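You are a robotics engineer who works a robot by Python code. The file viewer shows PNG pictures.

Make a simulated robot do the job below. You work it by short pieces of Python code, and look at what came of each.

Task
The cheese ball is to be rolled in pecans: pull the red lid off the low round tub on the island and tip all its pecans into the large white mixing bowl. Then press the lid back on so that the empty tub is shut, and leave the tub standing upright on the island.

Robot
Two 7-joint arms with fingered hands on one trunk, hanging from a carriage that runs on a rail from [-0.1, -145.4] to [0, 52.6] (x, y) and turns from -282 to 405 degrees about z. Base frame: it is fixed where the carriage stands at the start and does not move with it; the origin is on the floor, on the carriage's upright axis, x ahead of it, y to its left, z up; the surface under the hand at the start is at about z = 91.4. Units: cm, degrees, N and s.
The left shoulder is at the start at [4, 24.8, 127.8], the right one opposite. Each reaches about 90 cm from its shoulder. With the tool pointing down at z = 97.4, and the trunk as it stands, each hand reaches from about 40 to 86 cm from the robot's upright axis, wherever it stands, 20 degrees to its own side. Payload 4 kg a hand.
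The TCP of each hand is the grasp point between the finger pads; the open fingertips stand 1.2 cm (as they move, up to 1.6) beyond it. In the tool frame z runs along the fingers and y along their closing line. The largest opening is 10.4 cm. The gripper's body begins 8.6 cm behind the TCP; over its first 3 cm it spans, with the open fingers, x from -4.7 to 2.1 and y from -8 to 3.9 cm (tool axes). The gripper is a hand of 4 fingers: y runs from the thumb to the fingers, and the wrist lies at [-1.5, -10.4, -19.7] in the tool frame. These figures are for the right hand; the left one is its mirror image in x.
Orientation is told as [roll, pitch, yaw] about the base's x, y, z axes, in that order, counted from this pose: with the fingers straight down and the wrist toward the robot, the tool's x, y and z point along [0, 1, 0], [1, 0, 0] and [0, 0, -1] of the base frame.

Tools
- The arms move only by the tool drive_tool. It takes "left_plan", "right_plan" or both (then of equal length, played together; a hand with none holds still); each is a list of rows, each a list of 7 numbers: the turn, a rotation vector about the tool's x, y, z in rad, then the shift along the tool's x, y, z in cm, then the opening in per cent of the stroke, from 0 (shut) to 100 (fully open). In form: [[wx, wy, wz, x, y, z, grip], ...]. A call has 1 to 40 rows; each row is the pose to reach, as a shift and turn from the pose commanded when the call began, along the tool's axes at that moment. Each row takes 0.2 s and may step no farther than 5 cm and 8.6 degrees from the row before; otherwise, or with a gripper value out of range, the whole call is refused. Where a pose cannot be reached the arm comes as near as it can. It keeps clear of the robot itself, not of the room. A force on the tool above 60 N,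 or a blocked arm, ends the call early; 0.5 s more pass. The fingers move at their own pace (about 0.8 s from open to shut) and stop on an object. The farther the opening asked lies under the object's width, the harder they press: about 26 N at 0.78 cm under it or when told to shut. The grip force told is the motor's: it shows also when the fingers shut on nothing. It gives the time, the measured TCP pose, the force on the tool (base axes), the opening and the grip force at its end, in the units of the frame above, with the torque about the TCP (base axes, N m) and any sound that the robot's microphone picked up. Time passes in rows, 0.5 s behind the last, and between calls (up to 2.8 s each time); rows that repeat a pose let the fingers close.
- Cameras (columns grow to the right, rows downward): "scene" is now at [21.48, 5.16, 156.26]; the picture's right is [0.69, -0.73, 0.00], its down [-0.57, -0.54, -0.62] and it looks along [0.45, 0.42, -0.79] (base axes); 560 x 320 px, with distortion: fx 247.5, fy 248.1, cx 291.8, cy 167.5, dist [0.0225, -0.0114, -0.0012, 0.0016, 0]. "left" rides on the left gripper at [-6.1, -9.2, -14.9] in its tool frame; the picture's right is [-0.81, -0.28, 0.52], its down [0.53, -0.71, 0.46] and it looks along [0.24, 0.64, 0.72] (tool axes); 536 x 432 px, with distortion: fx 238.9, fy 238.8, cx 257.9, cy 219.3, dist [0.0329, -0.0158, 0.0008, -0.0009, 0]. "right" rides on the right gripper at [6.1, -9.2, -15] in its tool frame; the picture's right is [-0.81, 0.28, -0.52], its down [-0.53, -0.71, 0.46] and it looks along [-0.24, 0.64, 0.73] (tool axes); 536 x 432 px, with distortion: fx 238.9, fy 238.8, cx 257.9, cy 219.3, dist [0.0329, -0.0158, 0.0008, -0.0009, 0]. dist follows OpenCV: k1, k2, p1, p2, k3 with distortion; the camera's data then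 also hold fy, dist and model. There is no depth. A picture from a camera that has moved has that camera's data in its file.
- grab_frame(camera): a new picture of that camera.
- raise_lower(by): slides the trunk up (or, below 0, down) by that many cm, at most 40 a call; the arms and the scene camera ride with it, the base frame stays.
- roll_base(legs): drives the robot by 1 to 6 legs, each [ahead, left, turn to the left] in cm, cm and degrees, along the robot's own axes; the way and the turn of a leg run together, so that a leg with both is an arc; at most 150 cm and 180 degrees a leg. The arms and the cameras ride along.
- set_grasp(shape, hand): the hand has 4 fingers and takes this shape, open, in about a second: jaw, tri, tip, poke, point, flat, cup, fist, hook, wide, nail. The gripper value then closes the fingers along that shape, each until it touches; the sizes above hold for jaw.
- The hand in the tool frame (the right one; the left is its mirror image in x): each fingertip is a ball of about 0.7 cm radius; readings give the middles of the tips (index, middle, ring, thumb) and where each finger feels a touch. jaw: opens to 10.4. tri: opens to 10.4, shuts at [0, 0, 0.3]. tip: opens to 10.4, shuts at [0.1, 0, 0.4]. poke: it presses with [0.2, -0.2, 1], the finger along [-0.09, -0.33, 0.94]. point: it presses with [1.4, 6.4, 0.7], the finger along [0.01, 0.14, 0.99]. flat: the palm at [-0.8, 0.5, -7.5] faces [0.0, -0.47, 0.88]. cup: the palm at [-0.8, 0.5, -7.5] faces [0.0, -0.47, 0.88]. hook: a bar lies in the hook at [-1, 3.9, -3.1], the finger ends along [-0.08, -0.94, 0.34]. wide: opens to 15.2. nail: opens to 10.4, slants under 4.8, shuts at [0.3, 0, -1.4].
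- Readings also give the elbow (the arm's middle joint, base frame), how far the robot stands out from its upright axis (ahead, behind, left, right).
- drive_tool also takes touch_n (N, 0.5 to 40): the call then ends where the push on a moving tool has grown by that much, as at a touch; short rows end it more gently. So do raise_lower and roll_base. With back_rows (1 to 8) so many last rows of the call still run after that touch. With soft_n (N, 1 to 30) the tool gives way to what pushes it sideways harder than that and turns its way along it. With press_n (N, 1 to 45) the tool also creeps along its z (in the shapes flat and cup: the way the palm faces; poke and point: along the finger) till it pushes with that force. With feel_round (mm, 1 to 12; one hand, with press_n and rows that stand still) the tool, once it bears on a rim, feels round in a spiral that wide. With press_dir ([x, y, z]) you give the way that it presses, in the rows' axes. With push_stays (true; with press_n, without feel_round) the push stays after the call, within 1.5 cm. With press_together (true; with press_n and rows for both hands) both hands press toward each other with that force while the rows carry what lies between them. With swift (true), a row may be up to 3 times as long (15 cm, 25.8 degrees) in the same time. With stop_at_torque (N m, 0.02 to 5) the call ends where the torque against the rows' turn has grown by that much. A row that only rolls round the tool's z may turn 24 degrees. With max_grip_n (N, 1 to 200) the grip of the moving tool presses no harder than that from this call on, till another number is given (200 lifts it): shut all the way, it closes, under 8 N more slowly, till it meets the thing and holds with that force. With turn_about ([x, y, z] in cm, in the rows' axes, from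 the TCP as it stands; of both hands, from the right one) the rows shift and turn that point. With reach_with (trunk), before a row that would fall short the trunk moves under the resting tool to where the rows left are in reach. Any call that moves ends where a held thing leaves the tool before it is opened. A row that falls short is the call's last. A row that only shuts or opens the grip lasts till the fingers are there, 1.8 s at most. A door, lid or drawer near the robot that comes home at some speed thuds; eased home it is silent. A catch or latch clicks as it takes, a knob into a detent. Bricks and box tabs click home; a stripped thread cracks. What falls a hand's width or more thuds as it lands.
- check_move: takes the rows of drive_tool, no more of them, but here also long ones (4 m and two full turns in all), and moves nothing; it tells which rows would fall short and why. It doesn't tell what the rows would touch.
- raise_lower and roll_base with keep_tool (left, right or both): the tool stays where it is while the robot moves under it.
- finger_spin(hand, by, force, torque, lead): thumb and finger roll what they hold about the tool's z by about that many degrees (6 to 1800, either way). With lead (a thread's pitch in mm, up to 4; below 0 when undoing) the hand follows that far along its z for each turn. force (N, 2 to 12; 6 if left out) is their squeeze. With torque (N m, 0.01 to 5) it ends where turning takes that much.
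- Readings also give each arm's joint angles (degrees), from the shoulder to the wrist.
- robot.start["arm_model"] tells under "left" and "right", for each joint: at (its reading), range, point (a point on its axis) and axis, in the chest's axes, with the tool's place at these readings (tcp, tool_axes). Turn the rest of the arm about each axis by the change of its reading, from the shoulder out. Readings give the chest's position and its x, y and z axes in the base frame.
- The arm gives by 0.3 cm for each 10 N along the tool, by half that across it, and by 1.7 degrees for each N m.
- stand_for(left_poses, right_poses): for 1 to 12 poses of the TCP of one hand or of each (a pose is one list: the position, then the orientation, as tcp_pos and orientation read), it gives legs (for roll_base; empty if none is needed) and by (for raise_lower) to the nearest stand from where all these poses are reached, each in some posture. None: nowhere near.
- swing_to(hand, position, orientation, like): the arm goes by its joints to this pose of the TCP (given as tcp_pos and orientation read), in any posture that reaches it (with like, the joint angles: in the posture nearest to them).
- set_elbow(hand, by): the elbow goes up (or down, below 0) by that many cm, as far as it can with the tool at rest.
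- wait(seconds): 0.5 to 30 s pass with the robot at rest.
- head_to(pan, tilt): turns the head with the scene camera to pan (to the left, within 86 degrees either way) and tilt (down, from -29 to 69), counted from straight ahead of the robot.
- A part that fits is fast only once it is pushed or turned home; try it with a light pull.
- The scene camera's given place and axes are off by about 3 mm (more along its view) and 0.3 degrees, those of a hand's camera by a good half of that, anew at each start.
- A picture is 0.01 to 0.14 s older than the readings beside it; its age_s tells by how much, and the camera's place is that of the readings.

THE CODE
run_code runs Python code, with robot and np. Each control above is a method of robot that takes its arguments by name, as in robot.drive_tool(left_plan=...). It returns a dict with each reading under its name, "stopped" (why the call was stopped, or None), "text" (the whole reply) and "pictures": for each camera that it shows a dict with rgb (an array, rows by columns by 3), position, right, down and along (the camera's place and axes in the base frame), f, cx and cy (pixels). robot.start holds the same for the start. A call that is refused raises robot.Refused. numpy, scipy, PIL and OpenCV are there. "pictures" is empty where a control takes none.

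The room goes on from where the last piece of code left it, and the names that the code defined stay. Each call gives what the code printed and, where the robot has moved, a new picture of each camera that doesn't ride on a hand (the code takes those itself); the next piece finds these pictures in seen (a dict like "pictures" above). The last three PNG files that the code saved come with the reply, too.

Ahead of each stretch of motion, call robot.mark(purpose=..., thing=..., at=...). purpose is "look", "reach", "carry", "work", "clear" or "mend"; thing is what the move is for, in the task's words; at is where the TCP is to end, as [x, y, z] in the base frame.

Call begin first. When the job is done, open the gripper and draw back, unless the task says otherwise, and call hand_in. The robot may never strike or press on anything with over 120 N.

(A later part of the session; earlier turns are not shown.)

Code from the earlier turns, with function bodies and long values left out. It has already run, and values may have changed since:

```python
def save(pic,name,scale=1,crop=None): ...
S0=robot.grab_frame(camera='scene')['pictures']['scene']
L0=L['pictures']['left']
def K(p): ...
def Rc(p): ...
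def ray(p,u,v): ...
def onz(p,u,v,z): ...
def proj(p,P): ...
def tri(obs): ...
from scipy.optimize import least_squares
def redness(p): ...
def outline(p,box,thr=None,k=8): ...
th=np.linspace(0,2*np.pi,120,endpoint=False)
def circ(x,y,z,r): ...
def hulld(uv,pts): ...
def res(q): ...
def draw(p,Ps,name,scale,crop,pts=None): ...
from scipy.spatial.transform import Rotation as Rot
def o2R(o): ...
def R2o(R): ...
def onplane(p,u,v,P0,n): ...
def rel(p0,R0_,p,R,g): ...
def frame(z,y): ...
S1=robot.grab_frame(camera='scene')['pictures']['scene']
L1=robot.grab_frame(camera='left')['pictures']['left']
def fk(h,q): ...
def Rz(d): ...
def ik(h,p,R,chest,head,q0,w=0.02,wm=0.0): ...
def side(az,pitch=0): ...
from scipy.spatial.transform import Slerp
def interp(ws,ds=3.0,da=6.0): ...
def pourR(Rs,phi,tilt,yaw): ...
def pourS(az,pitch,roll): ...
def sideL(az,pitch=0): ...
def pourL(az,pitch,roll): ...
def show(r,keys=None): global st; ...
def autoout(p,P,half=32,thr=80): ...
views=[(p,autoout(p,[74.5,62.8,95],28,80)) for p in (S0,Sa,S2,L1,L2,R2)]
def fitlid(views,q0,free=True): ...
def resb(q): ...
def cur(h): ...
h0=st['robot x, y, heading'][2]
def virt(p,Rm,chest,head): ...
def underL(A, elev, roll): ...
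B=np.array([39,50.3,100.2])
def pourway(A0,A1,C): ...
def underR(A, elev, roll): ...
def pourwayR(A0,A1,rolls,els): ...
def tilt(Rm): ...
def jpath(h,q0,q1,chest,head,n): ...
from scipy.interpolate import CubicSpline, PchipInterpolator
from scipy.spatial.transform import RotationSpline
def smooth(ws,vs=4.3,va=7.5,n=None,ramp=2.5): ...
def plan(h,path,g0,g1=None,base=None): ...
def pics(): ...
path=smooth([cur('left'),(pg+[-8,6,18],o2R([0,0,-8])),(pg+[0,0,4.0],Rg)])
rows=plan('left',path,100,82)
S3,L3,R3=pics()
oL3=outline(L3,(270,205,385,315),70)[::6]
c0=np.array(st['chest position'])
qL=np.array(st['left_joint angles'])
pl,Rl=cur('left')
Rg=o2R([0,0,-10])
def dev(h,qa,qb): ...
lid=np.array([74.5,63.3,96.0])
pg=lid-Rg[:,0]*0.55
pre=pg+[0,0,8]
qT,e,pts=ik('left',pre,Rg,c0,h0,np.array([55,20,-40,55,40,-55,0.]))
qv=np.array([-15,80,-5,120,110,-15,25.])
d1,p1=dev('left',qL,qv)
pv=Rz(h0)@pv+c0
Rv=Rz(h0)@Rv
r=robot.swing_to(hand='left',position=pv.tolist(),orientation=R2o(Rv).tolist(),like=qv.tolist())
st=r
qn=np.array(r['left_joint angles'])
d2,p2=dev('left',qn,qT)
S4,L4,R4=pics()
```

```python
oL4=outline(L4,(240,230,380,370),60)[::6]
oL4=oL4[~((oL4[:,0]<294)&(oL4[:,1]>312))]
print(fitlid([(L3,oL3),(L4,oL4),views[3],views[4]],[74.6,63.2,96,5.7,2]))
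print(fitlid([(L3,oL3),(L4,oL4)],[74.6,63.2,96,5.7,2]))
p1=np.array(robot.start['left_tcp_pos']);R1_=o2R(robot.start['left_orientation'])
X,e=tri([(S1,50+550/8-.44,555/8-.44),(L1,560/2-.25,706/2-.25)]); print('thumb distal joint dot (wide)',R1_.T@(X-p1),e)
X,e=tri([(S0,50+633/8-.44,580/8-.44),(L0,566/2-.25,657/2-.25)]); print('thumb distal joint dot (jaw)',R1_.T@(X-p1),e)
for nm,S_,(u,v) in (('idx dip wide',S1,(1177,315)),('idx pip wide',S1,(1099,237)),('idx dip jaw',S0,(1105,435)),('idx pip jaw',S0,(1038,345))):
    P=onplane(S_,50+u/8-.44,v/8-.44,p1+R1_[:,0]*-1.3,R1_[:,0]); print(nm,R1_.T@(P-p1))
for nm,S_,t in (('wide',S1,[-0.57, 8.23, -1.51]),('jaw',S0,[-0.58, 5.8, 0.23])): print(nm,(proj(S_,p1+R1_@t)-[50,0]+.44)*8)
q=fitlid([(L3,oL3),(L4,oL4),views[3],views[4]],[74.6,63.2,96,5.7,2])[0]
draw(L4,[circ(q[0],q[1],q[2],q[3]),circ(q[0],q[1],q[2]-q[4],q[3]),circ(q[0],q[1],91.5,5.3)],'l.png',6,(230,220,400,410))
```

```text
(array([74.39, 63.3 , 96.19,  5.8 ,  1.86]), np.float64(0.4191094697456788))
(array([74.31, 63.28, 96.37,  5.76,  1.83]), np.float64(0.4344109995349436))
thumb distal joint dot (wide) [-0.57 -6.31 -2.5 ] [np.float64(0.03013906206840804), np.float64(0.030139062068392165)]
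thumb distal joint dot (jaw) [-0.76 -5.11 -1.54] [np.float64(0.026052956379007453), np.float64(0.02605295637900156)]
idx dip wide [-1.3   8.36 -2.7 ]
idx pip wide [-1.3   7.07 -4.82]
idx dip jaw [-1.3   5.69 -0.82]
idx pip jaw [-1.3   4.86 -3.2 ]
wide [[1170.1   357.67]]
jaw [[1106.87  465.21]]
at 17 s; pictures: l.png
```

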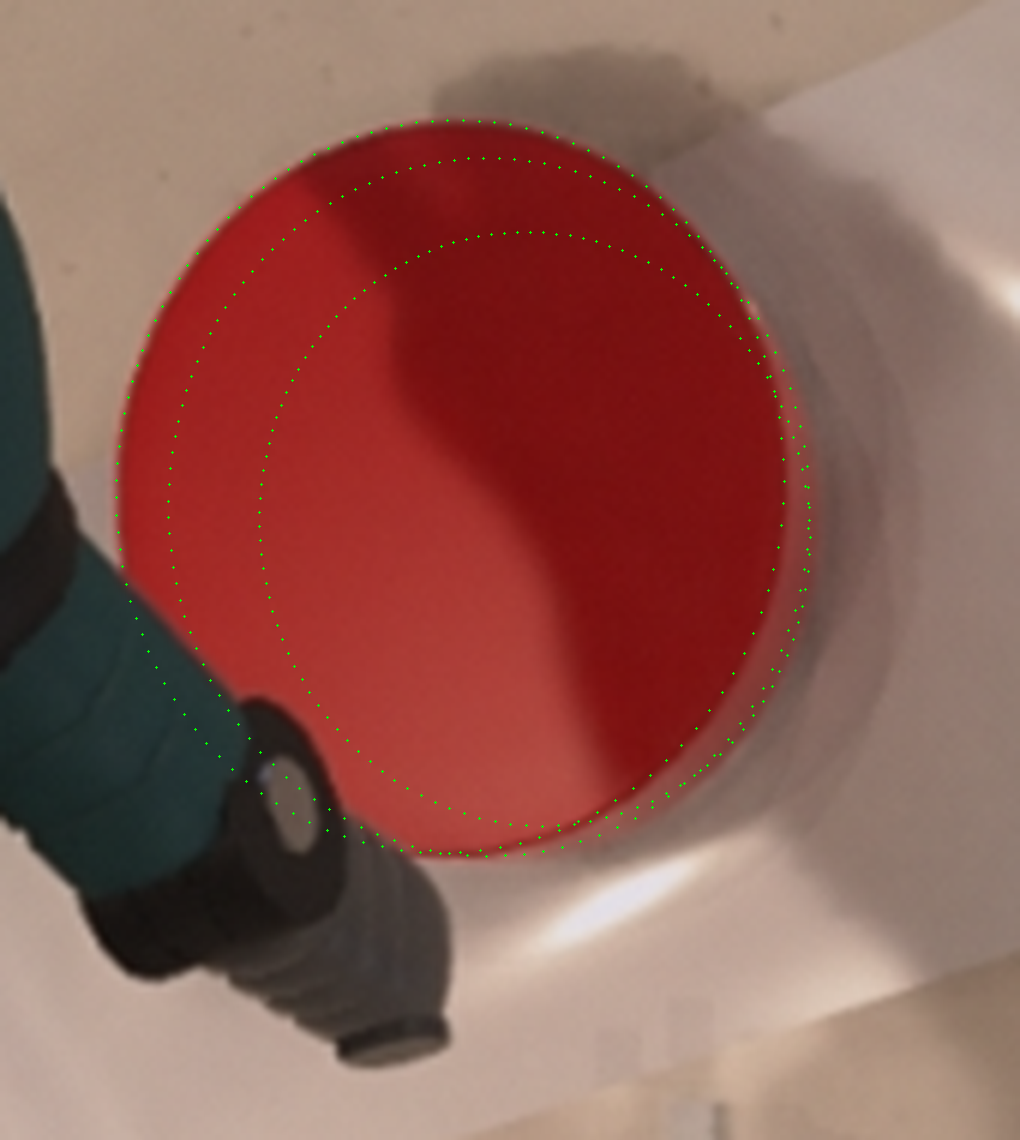

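```python
def ok(**kw):
    t=robot.check_move(**kw)['text'].split('\n')[0]
    if 'every row is in reach' not in t: print('CHECK:',t); return False
    return True
lid=np.array([74.35,63.3,96.15]); pgrip=lid-Rg[:,0]*0.55+[0,0,-0.9]
path=smooth([cur('left'),(pgrip,Rg)],vs=2.2)
rows=plan('left',path,85); rows+=[rows[-1][:6]+[78],rows[-1][:6]+[0]]
if ok(left_plan=rows):
    robot.mark(purpose='reach',thing='red lid of the tub',at=pgrip.tolist())
    show(robot.drive_tool(left_plan=rows))
S5,L5,R5=pics(); save(L5,'l.png',5,(170,150,370,420)); save(R5,'r.png',7,(60,170,190,290)); save(S5,'s.png',8,(220,80,330,180))
```

```text
stopped: None
time_s: 20.3
left_tcp_pos: [74.26, 62.78, 95.26]
left_orientation: [0.0, -0.3, -9.7]
left_wrist_force: [-0.6, -0.4, 2.3]
left_mean force: [-0.45, 0.08, 1.2]
left_wrist_torque: [-0.02, 0.0, -0.01]
left_width: 11.7
left_gripper_force: 25.6
left_fingertips: [[-0.71, 6.4, -0.16], [1.19, 6.34, 0.03], [2.7, 6.2, -0.08], [-0.04, -6.16, 0.0]]
left_touch: [[-0.6, 6.04, -0.39], [1.09, 6.03, -0.14], [2.53, 5.63, -0.1], [0.04, -5.61, -0.43]]
left_joint angles: [50.4, 17.4, -38.5, 45.8, 37.1, -48.3, 3.2]
left_elbow: [29.5, 71.69, 120.04]
right_tcp_pos: [51.53, 42.24, 156.33]
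right_orientation: [0.1, 0.1, 0.6]
right_wrist_force: [0.0, 0.5, 1.0]
right_mean force: [-0.2, -0.28, 0.05]
right_wrist_torque: [0.03, 0.02, 0.01]
right_width: 15.22
right_gripper_force: 0.0
right_fingertips: [[0.55, 8.24, -1.4], [-1.12, 8.28, -1.35], [-2.78, 8.37, -1.66], [-0.03, -8.34, -1.54]]
right_joint angles: [124.3, 7.8, -72.8, 69.2, -98.7, 104.7, -120.1]
right_elbow: [30.97, 12.45, 157.44]
left joints allow a turn about the tool's z of: [30.0, -60.0]
robot x, y, heading: [0.2, 38.72, 0.4]
chest position: [0.04, 38.49, 138.28]
head pan, tilt: [15.1, 59.9]
at 20 s; pictures: scene, l.png, r.png, s.png
```

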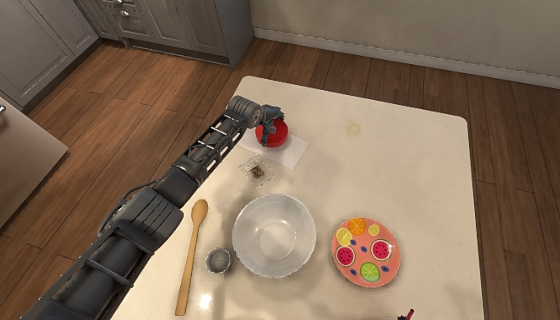

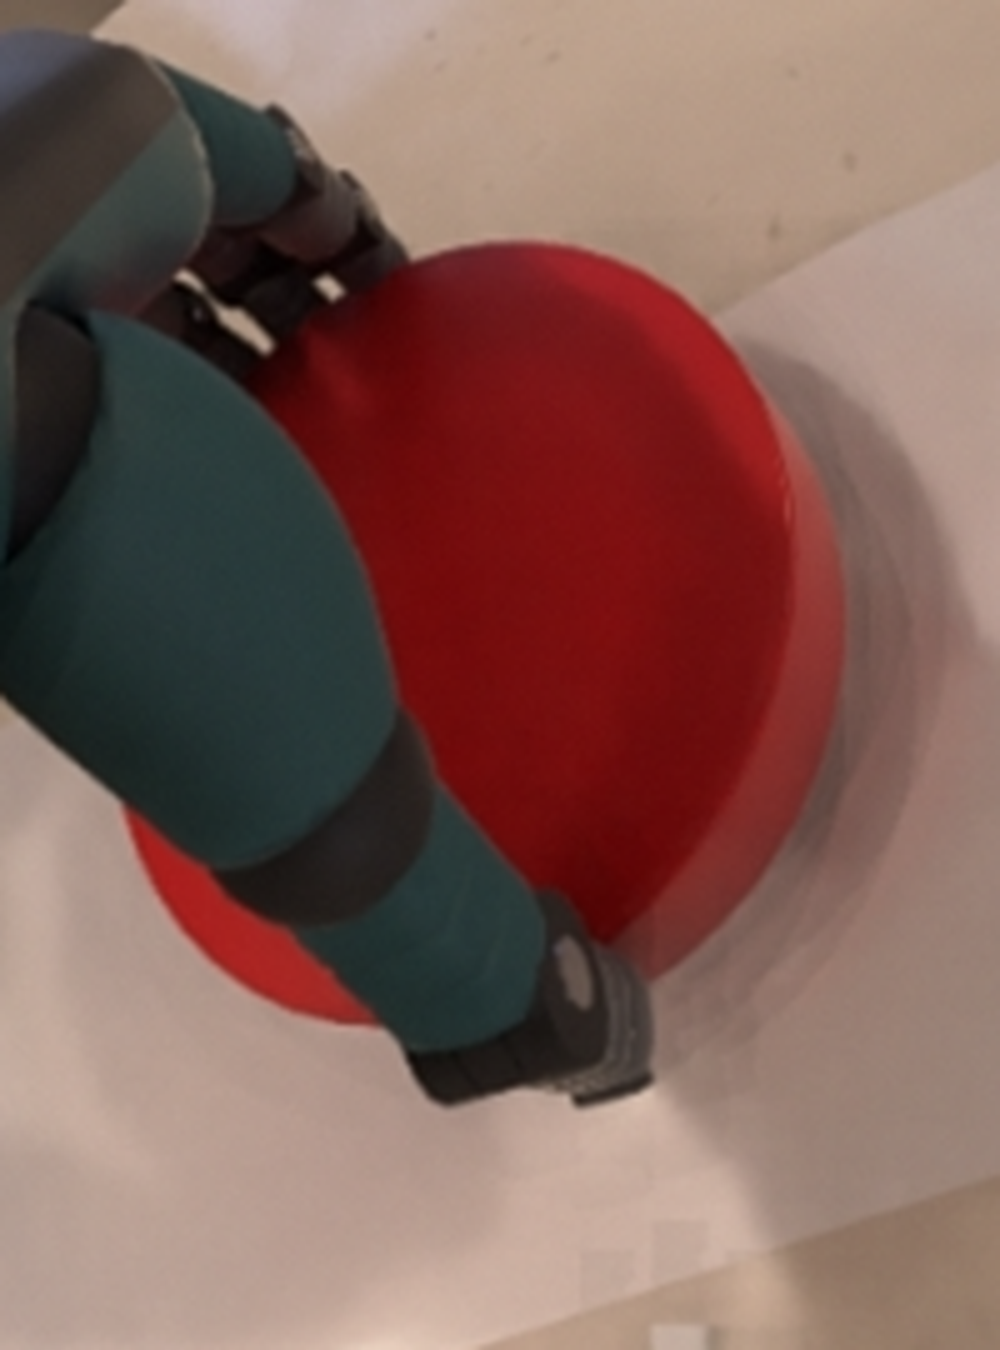

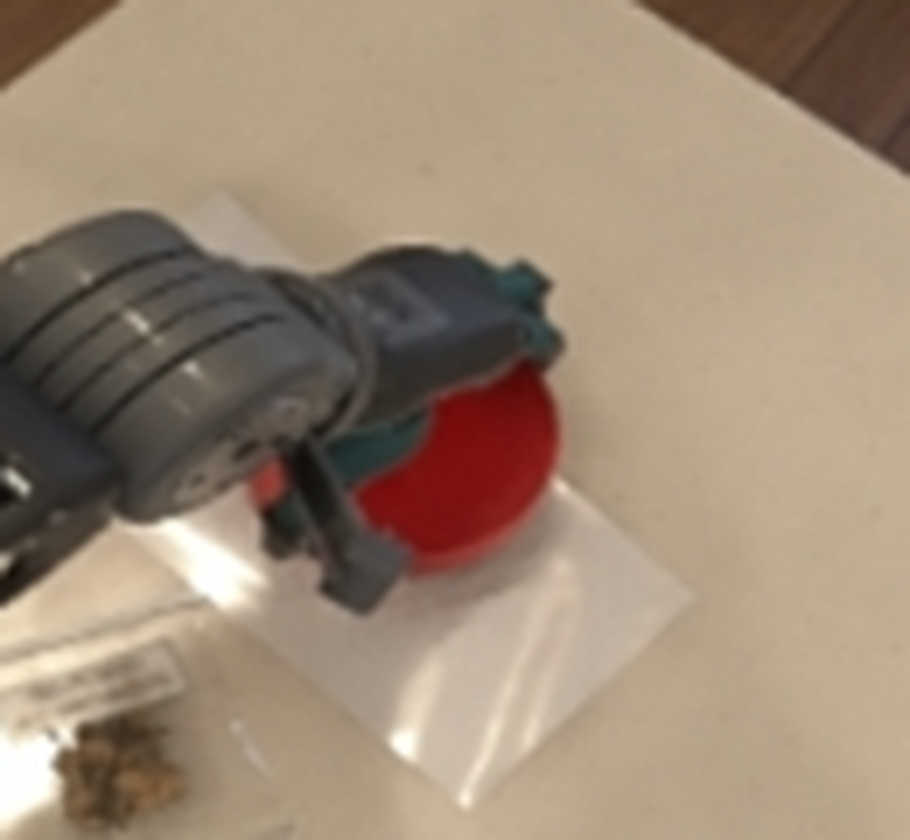

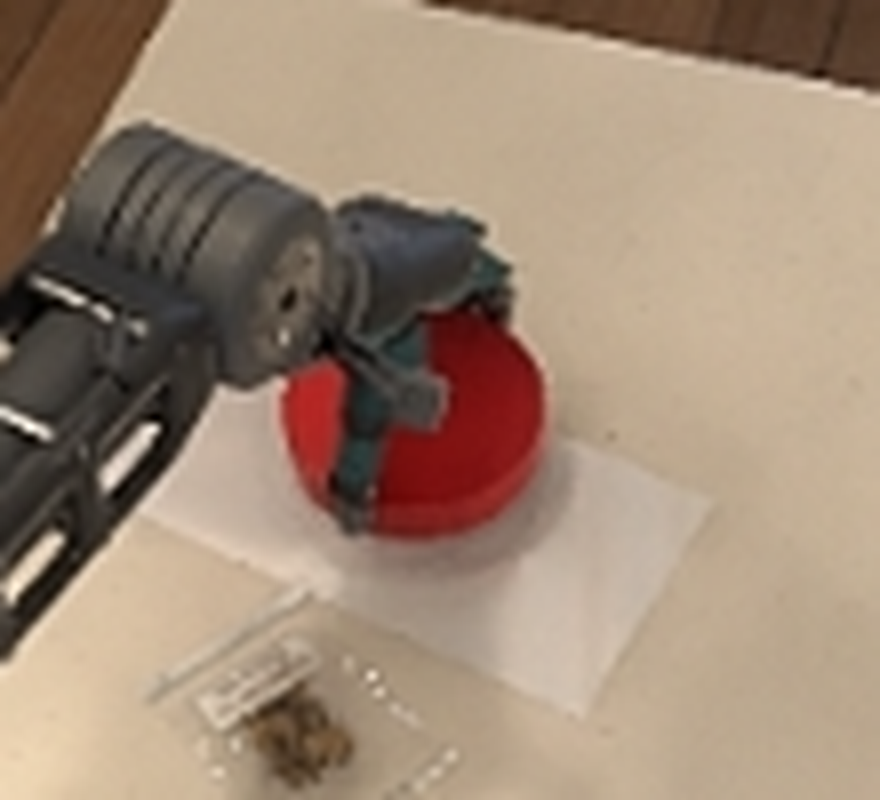

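```python
pick_pose=cur('left'); L5st=st
c0=np.array(st['chest position']); pr,Rr=cur('right'); qR=np.array(st['right_joint angles']); pl,Rl=cur('left')
def pourpath(A,C,tmax=150):
    e=np.array([np.cos(np.radians(A)),np.sin(np.radians(A)),0]); ws=[(np.array(C,float),underR(A,53.13,0))]
    for t,z,back in ((28,128,1),(55,117,4.5),(75,111,5),(95,108.5,4.5),(122,107.5,3),(tmax,107.5,1)):
        Rm=underR(A,53.13-t,0); c=np.array([B[0],B[1],z])-e*back; ws.append((c-Rm[:,2]*1.0,Rm))
    return ws
for zc in (150,156):
  chest=np.array([c0[0],c0[1],zc])
  for A in (30,40,50,60):
    C=np.array([47,50,zc-14.]); Rs=underR(A,53.13,0)
    q,e,pts=ik('right',C,Rs,chest,h0,np.array([25,15,-30,100,-45,55,-130.])); print('----',zc,A,q.round(),round(e,2),pts[3].round())
    jp=jpath('right',qR,q,chest,h0,8); ws=pourpath(A,C); pp=smooth(ws,n=16,ramp=0.5)
    straw=np.array([29.15,18.6,111.2])
    print('wrist-straw',min(np.linalg.norm(p+Rm@[-1.5,-10.4,-19.7]-straw) for p,Rm in pp).round(1),'cam-straw',min(np.linalg.norm(p+Rm@[6.1,-9.2,-15]-straw) for p,Rm in pp).round(1))
    print(robot.check_move(right_plan=[rel(pr,Rr,*virt(p,Rm,chest,h0),100) for p,Rm in jp+pp+pp[-2::-1]+ws[:1]])['text'].split('\n')[0])
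```

```text
---- 150 30 [  -1.  -23.  -24.   80.  -27.   54. -172.] 1.97 [  6.  28. 121.]
wrist-straw 24.3 cam-straw 16.9
right hand would fall short: row 7, 8, 9, 10, 11, 12, 13, 14, 15 (row 7: the arm would meet the robot's body; short by 1.5 cm and 5.0 degrees; another posture of the arm reaches the last pose; with reach_with the robot looks for a place from which the rows are in reach)
---- 150 40 [   1.  -23.  -24.   77.  -30.   57. -164.] 0.0 [  7.  28. 121.]
wrist-straw 19.6 cam-straw 13.3
right hand would fall short: row 8, 9 (row 8: the arm would meet the robot's body; short by 7.8 cm and 25.0 degrees; another posture of the arm reaches the last pose; with reach_with the robot looks for a place from which the rows are in reach)
---- 150 50 [   3.  -19.  -25.   77.  -31.   57. -154.] 0.0 [  9.  26. 120.]
wrist-straw 14.9 cam-straw 10.7
every row is in reach
---- 150 60 [   7.  -15.  -28.   77.  -30.   59. -145.] 0.0 [ 10.  23. 120.]
wrist-straw 10.3 cam-straw 10.0
every row is in reach
---- 156 30 [  -1.  -23.  -24.   80.  -27.   54. -172.] 1.97 [  6.  28. 127.]
wrist-straw 24.3 cam-straw 16.9
right hand would fall short: row 7, 8, 9, 10, 11, 12, 13, 14, 15, 16 (row 7: the arm would meet the robot's body; short by 1.5 cm and 5.0 degrees; another posture of the arm reaches the last pose; with reach_with the robot looks for a place from which the rows are in reach)
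---- 156 40 [   1.  -23.  -24.   77.  -30.   57. -164.] 0.0 [  7.  28. 127.]
wrist-straw 19.6 cam-straw 13.3
right hand would fall short: row 8, 9, 10 (row 8: the arm would meet the robot's body; short by 7.8 cm and 25.0 degrees; another posture of the arm reaches the last pose; with reach_with the robot looks for a place from which the rows are in reach)
---- 156 50 [   3.  -19.  -25.   77.  -31.   57. -154.] 0.0 [  9.  26. 126.]
wrist-straw 14.9 cam-straw 10.7
every row is in reach
---- 156 60 [   7.  -15.  -28.   77.  -30.   59. -145.] 0.0 [ 10.  23. 126.]
wrist-straw 10.3 cam-straw 10.0
every row is in reach
at 20 s; pictures: scene
```

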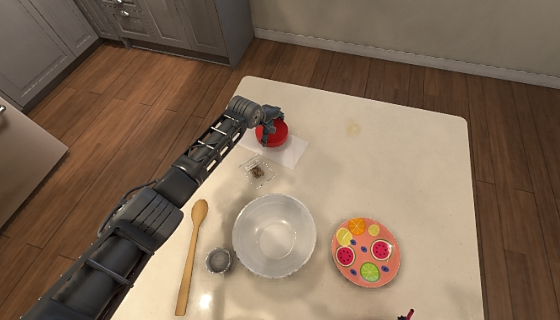

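```python
robot.mark(purpose='carry',thing='tub, held by its red lid',at=[74.3,62.8,112.8])
show(robot.raise_lower(by=17.5))
S6,L6,R6=pics(); save(L6,'l.png',5,(170,150,370,420)); save(S6,'s.png',8,(220,80,330,200)); save(R6,'r.png',7,(60,170,190,310))
```

```text
stopped: None
time_s: 23.1
left_tcp_pos: [74.25, 62.91, 112.8]
left_orientation: [0.0, -0.2, -9.7]
left_wrist_force: [0.3, 0.1, -0.5]
left_wrist_torque: [0.0, -0.01, -0.02]
left_width: 10.33
left_gripper_force: 26.1
left_fingertips: [[-0.75, 6.52, -0.11], [1.1, 6.58, 0.01], [2.68, 6.21, -0.02], [0.14, -6.03, 0.07]]
left_touch: [[-0.62, 6.11, -0.41], [1.04, 6.14, -0.01], [2.68, 5.72, -0.2], [0.13, -5.52, -0.24]]
left_joint angles: [50.6, 17.7, -39.1, 46.1, 37.5, -48.5, 3.6]
left_elbow: [29.55, 71.63, 137.57]
right_tcp_pos: [51.55, 42.06, 173.68]
right_orientation: [0.2, 0.1, 0.5]
right_wrist_force: [-0.1, -0.2, 0.1]
right_wrist_torque: [-0.01, 0.01, 0.02]
right_width: 15.22
right_gripper_force: 0.2
right_fingertips: [[0.55, 8.24, -1.4], [-1.12, 8.28, -1.35], [-2.78, 8.37, -1.66], [-0.03, -8.34, -1.54]]
right_joint angles: [124.5, 7.8, -72.9, 69.0, -98.5, 104.7, -120.2]
right_elbow: [30.39, 12.26, 174.66]
robot x, y, heading: [0.2, 38.72, 0.4]
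chest position: [0.07, 38.42, 155.67]
head pan, tilt: [15.1, 59.9]
at 23 s; pictures: scene, l.png, s.png, r.png
```

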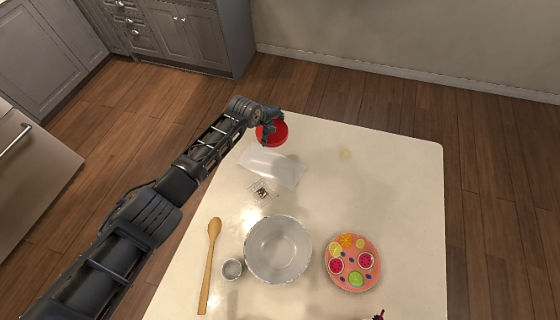

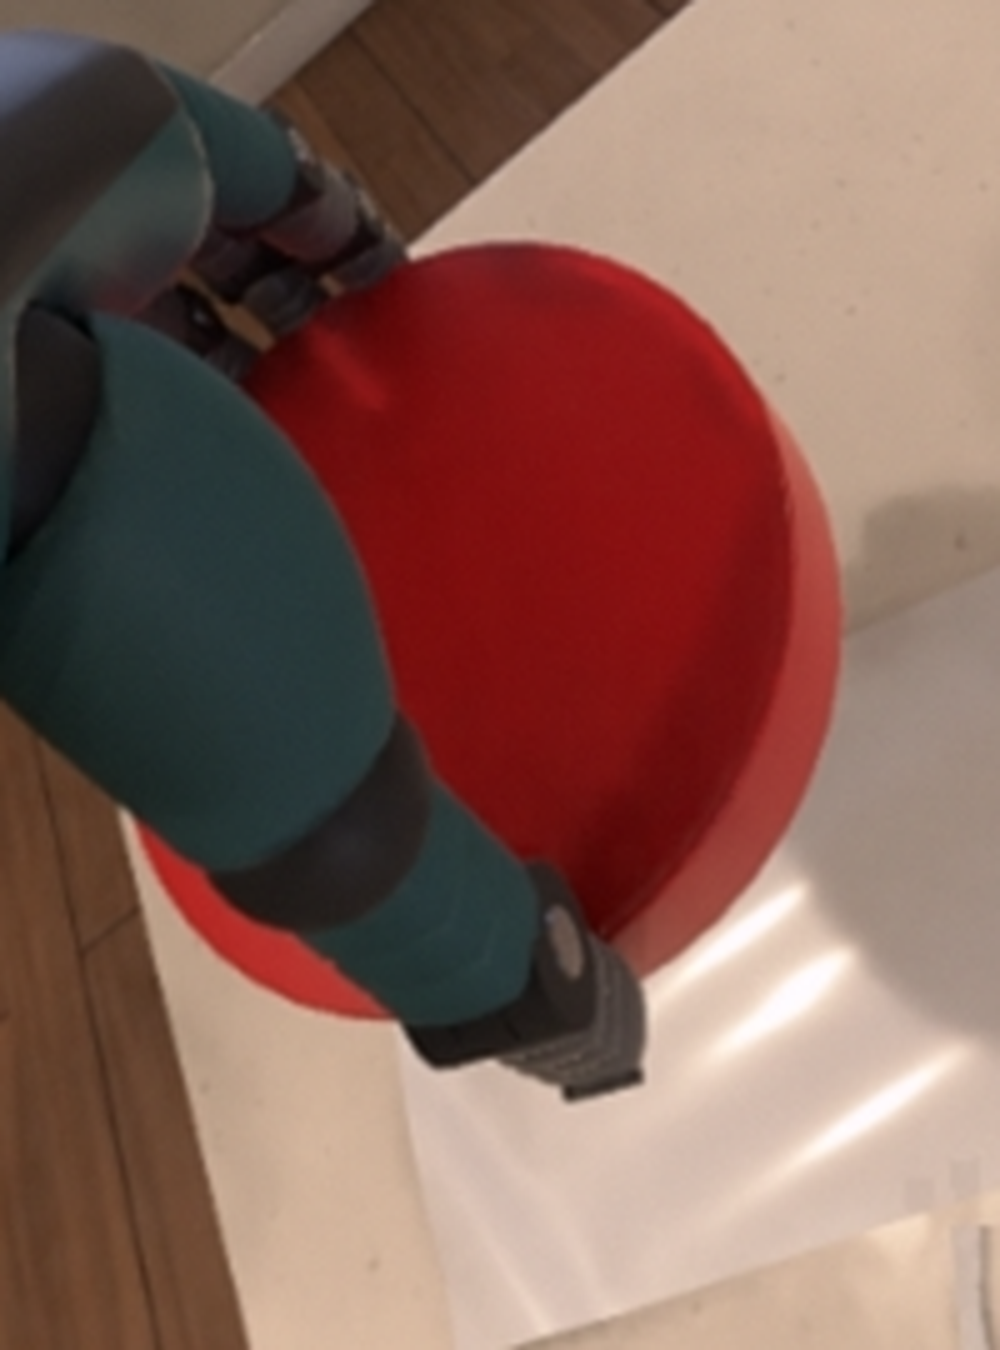

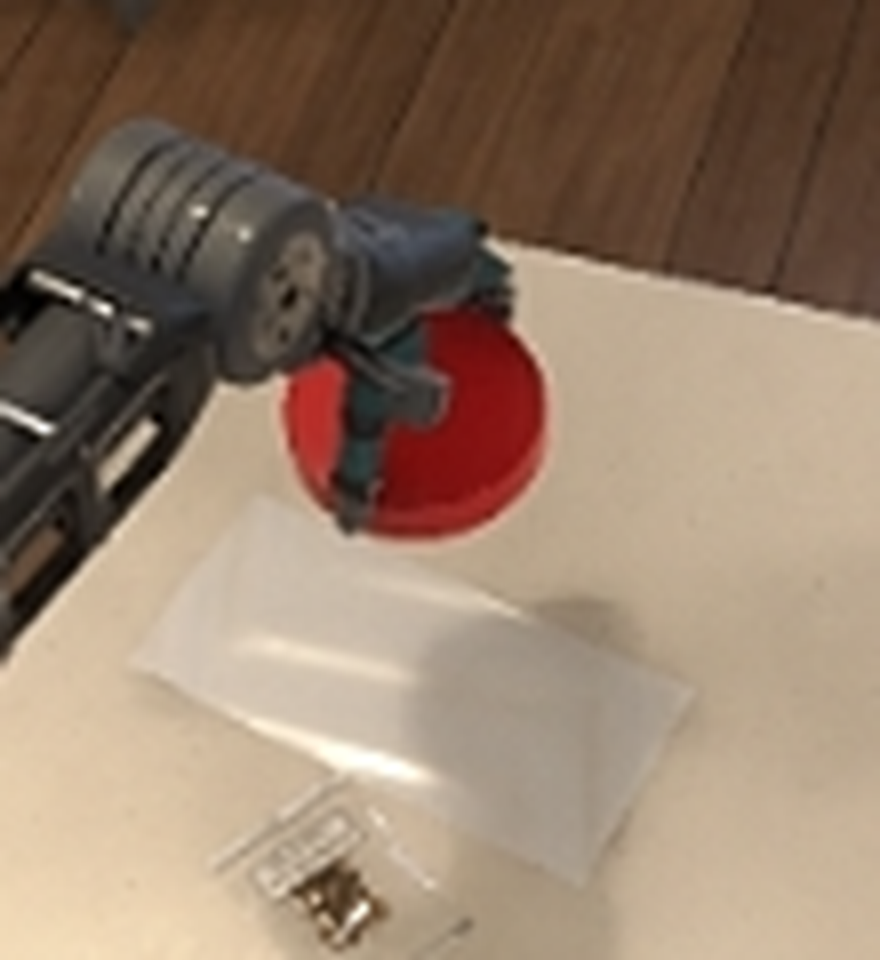

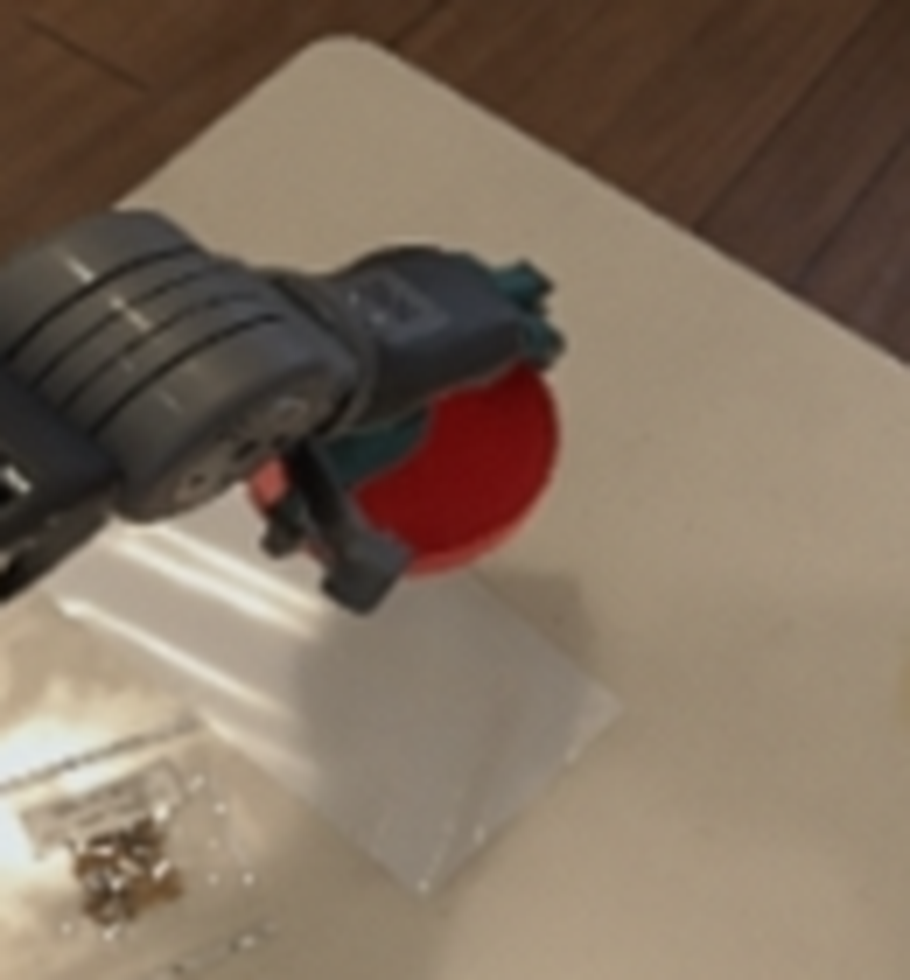

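```python
c0=np.array(st['chest position']); pr,Rr=cur('right'); qR=np.array(st['right_joint angles']); pl,Rl=cur('left')
A=62; C=np.array([48,47,141.]); Rcup=underR(A,53.13,0)
qC,e,pts=ik('right',C,Rcup,c0,h0,np.array([25,15,-30,100,-45,55,-130.])); print(qC.round(),e,pts[3].round())
jp=jpath('right',qR,qC,c0,h0,10); jp[-1]=(C,Rcup)
rp=smooth([(pr,Rr)]+jp,va=8.0); n=len(rp); print(n)
Ropen=o2R([0,0,-30])
hov=C+np.array([0,0,9.5])
lp=smooth([(pl,Rl),([69,60,134],o2R([0,0,-16])),([61,55,150],o2R([0,0,-24])),(hov,Ropen)],n=24)
N=n+7; lp=[(pl,Rl)]*(N-24)+lp; rp=rp+[rp[-1]]*(N-n)
# clearance between the tub and the right hand along the way
hp=np.array([[0,8.5,-1],[-2.8,8.5,-1],[0,-8.5,-1],[0,4,-7],[0,0,-8],[-1.5,-10.4,-19.7],[6.1,-9.2,-15]])
print([round(min(np.linalg.norm(b+Rb@h_-(a-[0,0,1.5])) for h_ in hp)) for (a,_),(b,Rb) in zip(lp,rp)])
print(N,ok(left_plan=plan('left',lp,0),right_plan=plan('right',rp,100)))
print(robot.check_move(right_plan=[rel(pr,Rr,p,Rm,100) for p,Rm in jp+smooth([(C,Rcup)]+pourpath(50,C)[1:],n=15,ramp=.5)+smooth([(C,Rcup)]+pourpath(50,C)[1:],n=15,ramp=.5)[-2::-1]+[(C,Rcup)]])['text'].split('\n')[0])
```

```text
[   8.  -11.  -27.   77.  -29.   60. -141.] 0.0005706117897239692 [ 11.  21. 125.]
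28
[67, 65, 60, 57, 53, 51, 49, 47, 47, 47, 47, 47, 47, 45, 43, 41, 37, 33, 30, 27, 25, 22, 20, 18, 16, 14, 13, 12, 11, 10, 10, 10, 11, 12, 12]
35 True
every row is in reach
at 23 s; pictures: scene
```

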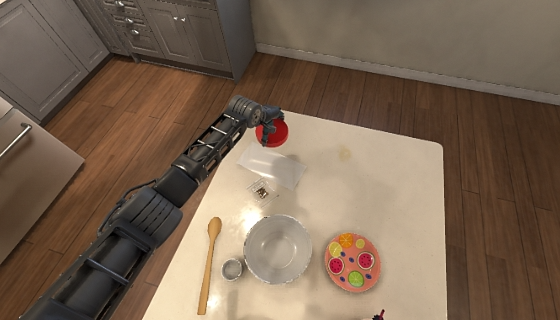

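```python
robot.mark(purpose='carry',thing='tub, into the cupped right hand',at=hov.tolist())
show(robot.drive_tool(left_plan=plan('left',lp,0),right_plan=plan('right',rp,100)))
S7,L7,R7=pics(); save(L7,'l.png',2); save(S7,'s.png',3); save(R7,'r.png',3,(100,100,436,432))
```

```text
stopped: None
time_s: 30.6
left_tcp_pos: [47.78, 46.98, 150.29]
left_orientation: [0.1, 0.0, -30.0]
left_wrist_force: [-0.4, -0.7, -1.3]
left_wrist_torque: [-0.02, -0.04, 0.02]
left_width: 10.38
left_gripper_force: 26.2
left_fingertips: [[-0.52, 6.41, -0.08], [1.12, 6.39, 0.1], [2.68, 6.07, 0.02], [0.01, -6.14, 0.12]]
left_touch: [[-0.46, 5.96, -0.34], [1.11, 5.99, 0.0], [2.6, 5.56, -0.23], [0.0, -5.58, -0.02]]
left_joint angles: [67.6, 31.9, -40.9, 119.3, 62.2, -102.6, 35.3]
left_elbow: [30.91, 78.95, 147.13]
right_tcp_pos: [48.11, 47.02, 141.05]
right_orientation: [179.8, 0.1, 62.0]
right_wrist_force: [0.0, 0.2, -0.8]
right_wrist_torque: [-0.02, -0.01, -0.02]
right_width: 15.22
right_gripper_force: 0.0
right_fingertips: [[0.55, 8.24, -1.4], [-1.12, 8.28, -1.35], [-2.78, 8.37, -1.66], [-0.03, -8.34, -1.54]]
right_joint angles: [14.6, -0.4, -40.6, 77.8, -6.8, 56.6, -153.4]
right_elbow: [14.78, 15.94, 125.05]
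left joints allow a turn about the tool's z of: [190.0, -160.0]
right joints allow a turn about the tool's z of: [80.0, -20.0]
robot x, y, heading: [0.2, 38.72, 0.4]
chest position: [0.01, 38.54, 155.67]
head pan, tilt: [15.1, 59.9]
at 31 s; pictures: scene, l.png, s.png, r.png
```

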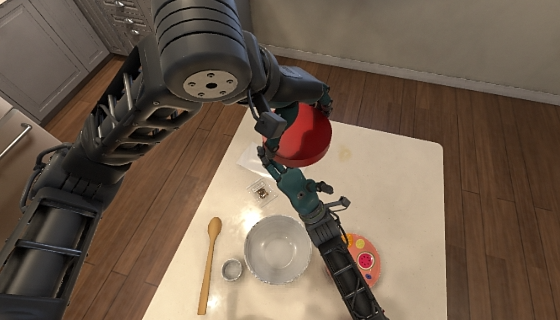

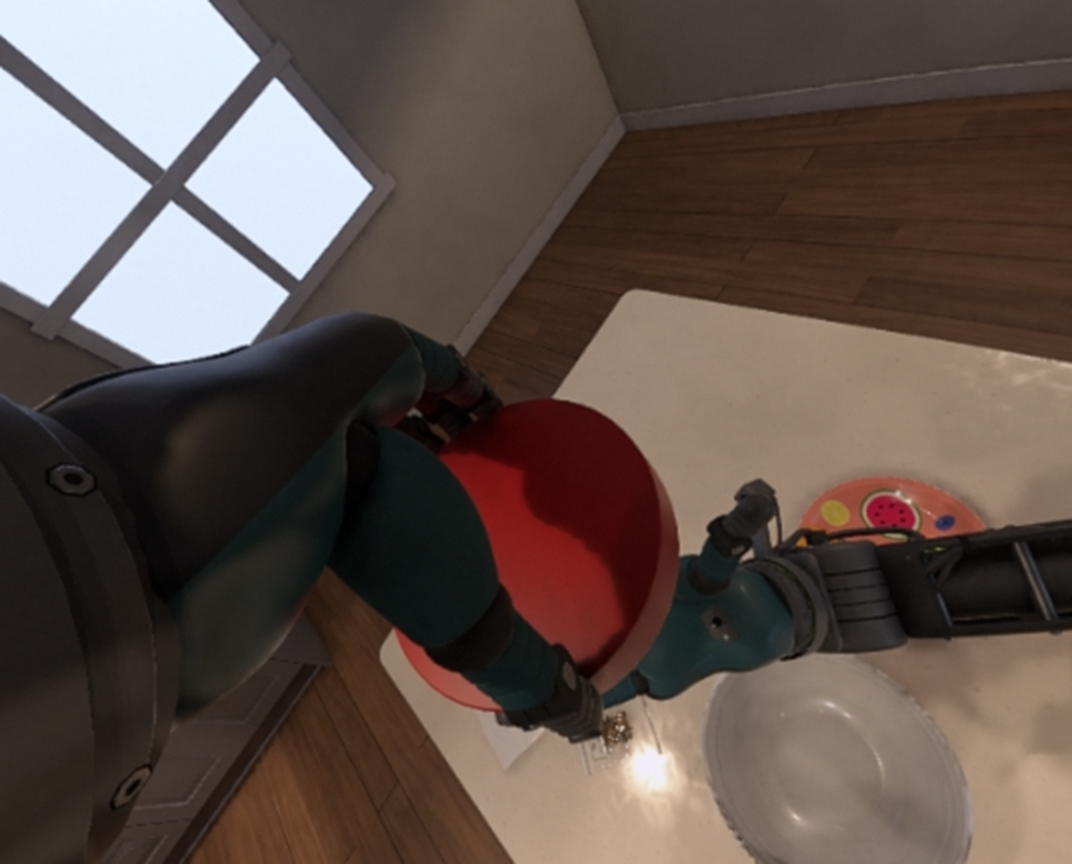

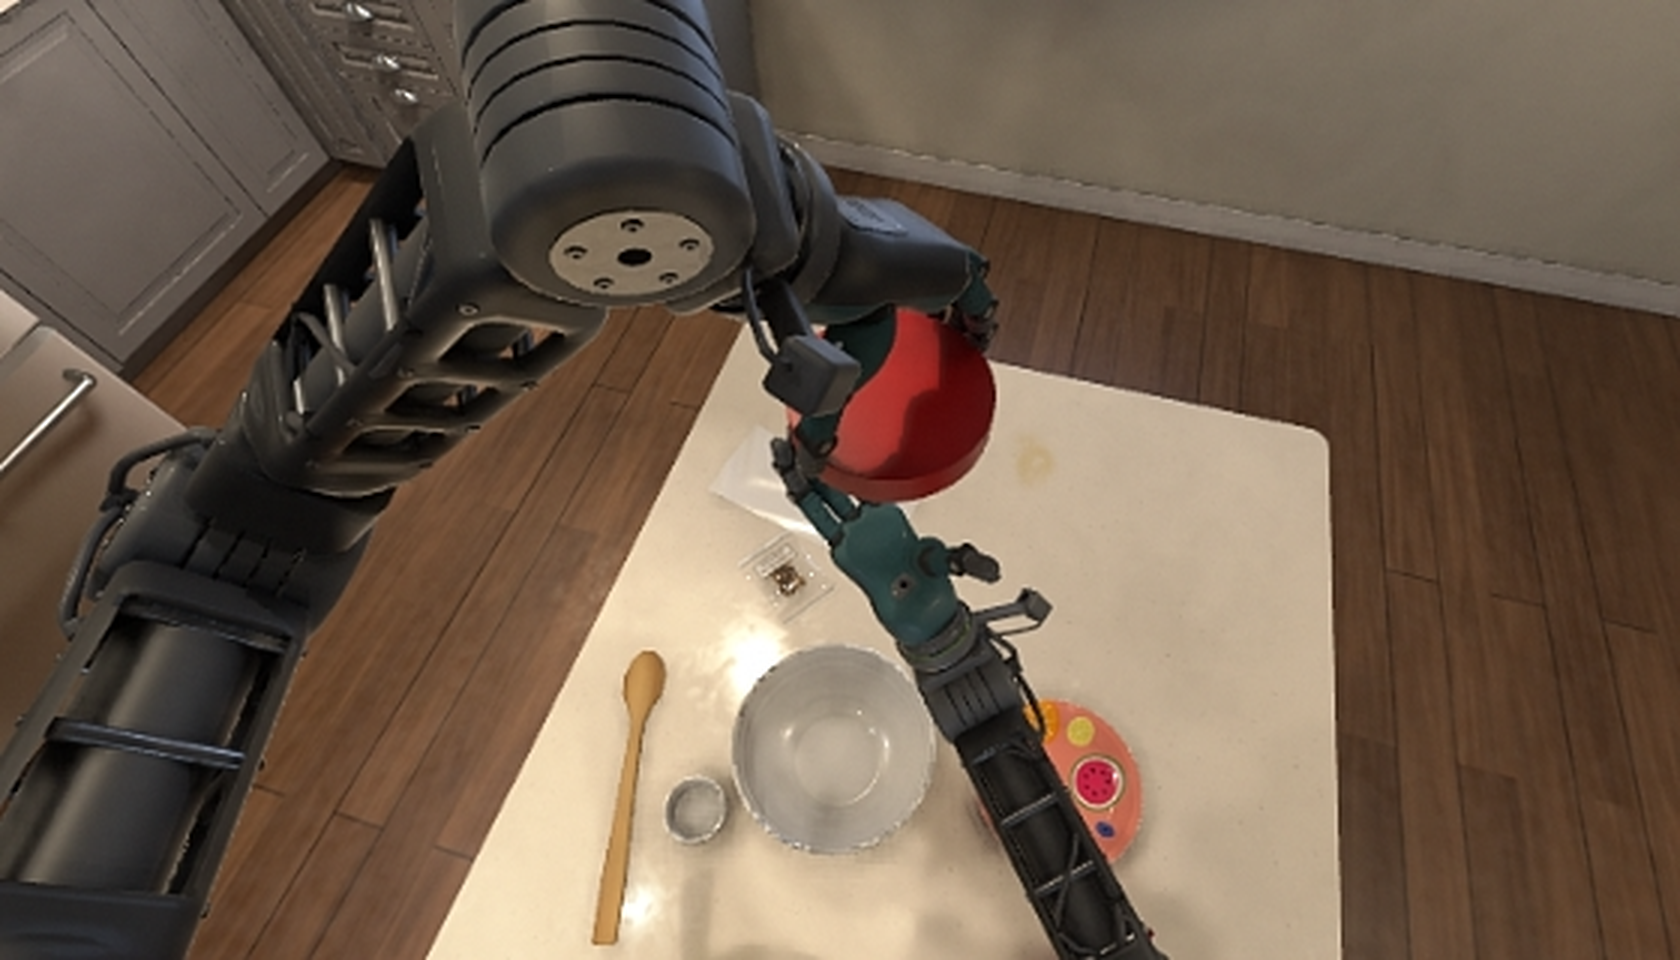

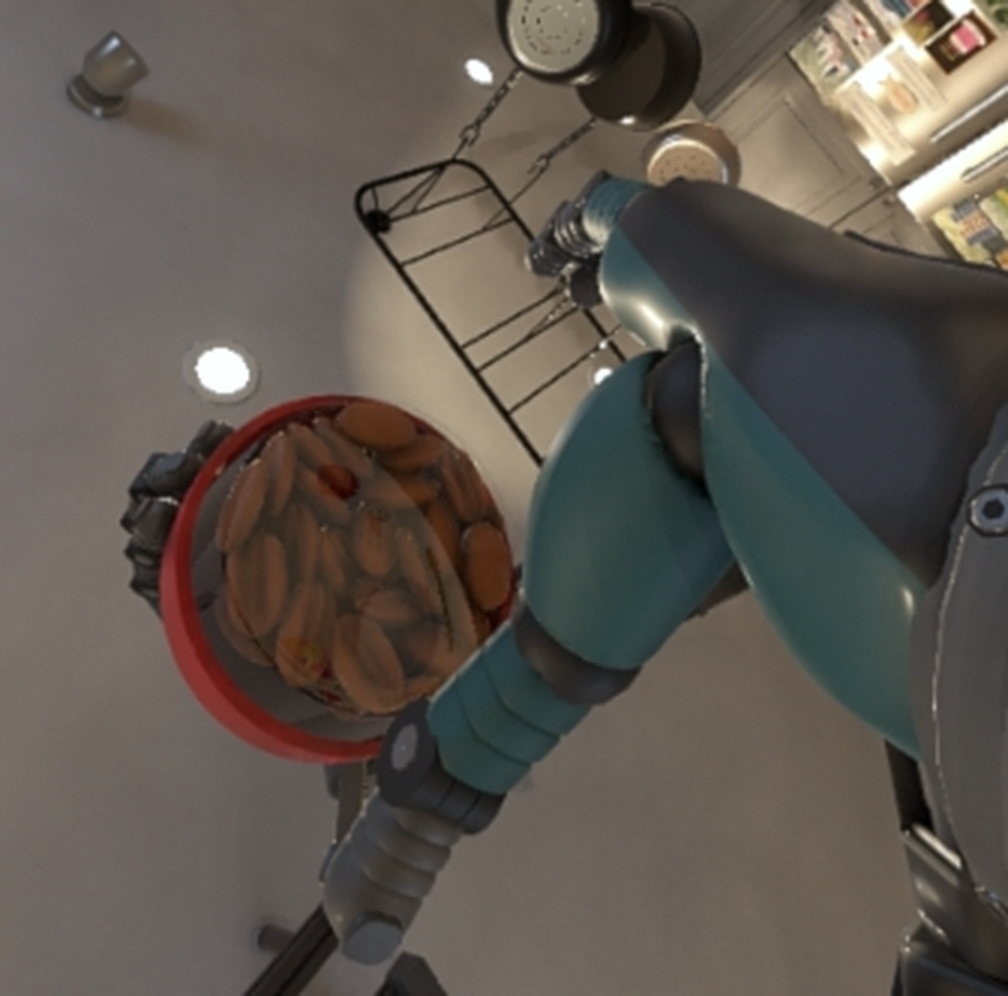

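```python
def avg(cam,n=6):
    ps=[robot.grab_frame(camera=cam)['pictures'][cam] for _ in range(n)]
    p=dict(ps[0]); p['rgb']=np.mean([x['rgb'].astype(float) for x in ps],0).round().astype(np.uint8); return p
R7=avg('right'); L7=avg('left')
for uv in ((287,110),(313,120),(330,153),(220,165),(255,155)): o,d=ray(R7,*uv); print(uv,d,[ (o+d*(z-o[2])/d[2]).round() for z in (170,190,210)])
pl,Rl=cur('left')
def circ3(c,n,r):
    n=np.array(n)/np.linalg.norm(n); a=np.cross(n,[1,0.1,0]);a/=np.linalg.norm(a);b=np.cross(n,a)
    return np.array(c)+r*(np.outer(np.cos(th),a)+np.outer(np.sin(th),b))
crop=(140,215,290,365)
ct=pl+Rl@[0.3,0.15,-0.85]
im=R7['rgb'].astype(float); im=np.clip((im-30)*2.0,0,255).astype(np.uint8); Rb=dict(R7); Rb['rgb']=im
save(Rb,'r.png',8,crop)
draw(Rb,[circ3(ct,[0,0,1],5.85),circ3(ct-[0,0,1.85],[0,0,1],5.85),circ3(ct-[0,0,4.7],[0,0,1],5.4)],'r2.png',8,crop)
draw(L7,[circ3(ct,[0,0,1],5.85),circ3(ct-[0,0,1.85],[0,0,1],5.85)],'l.png',6,(185,185,355,375))
```

```text
(287, 110) [0.34 0.85 0.41] [array([ 86., 127., 170.]), array([103., 169., 190.]), array([120., 210., 210.])]
(313, 120) [0.26 0.89 0.37] [array([ 79., 141., 170.]), array([ 93., 189., 190.]), array([107., 237., 210.])]
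(330, 153) [0.12 0.91 0.41] [array([ 62., 134., 170.]), array([ 68., 179., 190.]), array([ 74., 223., 210.])]
(220, 165) [0.35 0.65 0.67] [array([ 72.,  78., 170.]), array([ 82.,  98., 190.]), array([ 92., 117., 210.])]
(255, 155) [0.3  0.76 0.58] [array([ 71.,  93., 170.]), array([ 82., 118., 190.]), array([ 92., 144., 210.])]
at 31 s; pictures: r.png, r2.png, l.png
```

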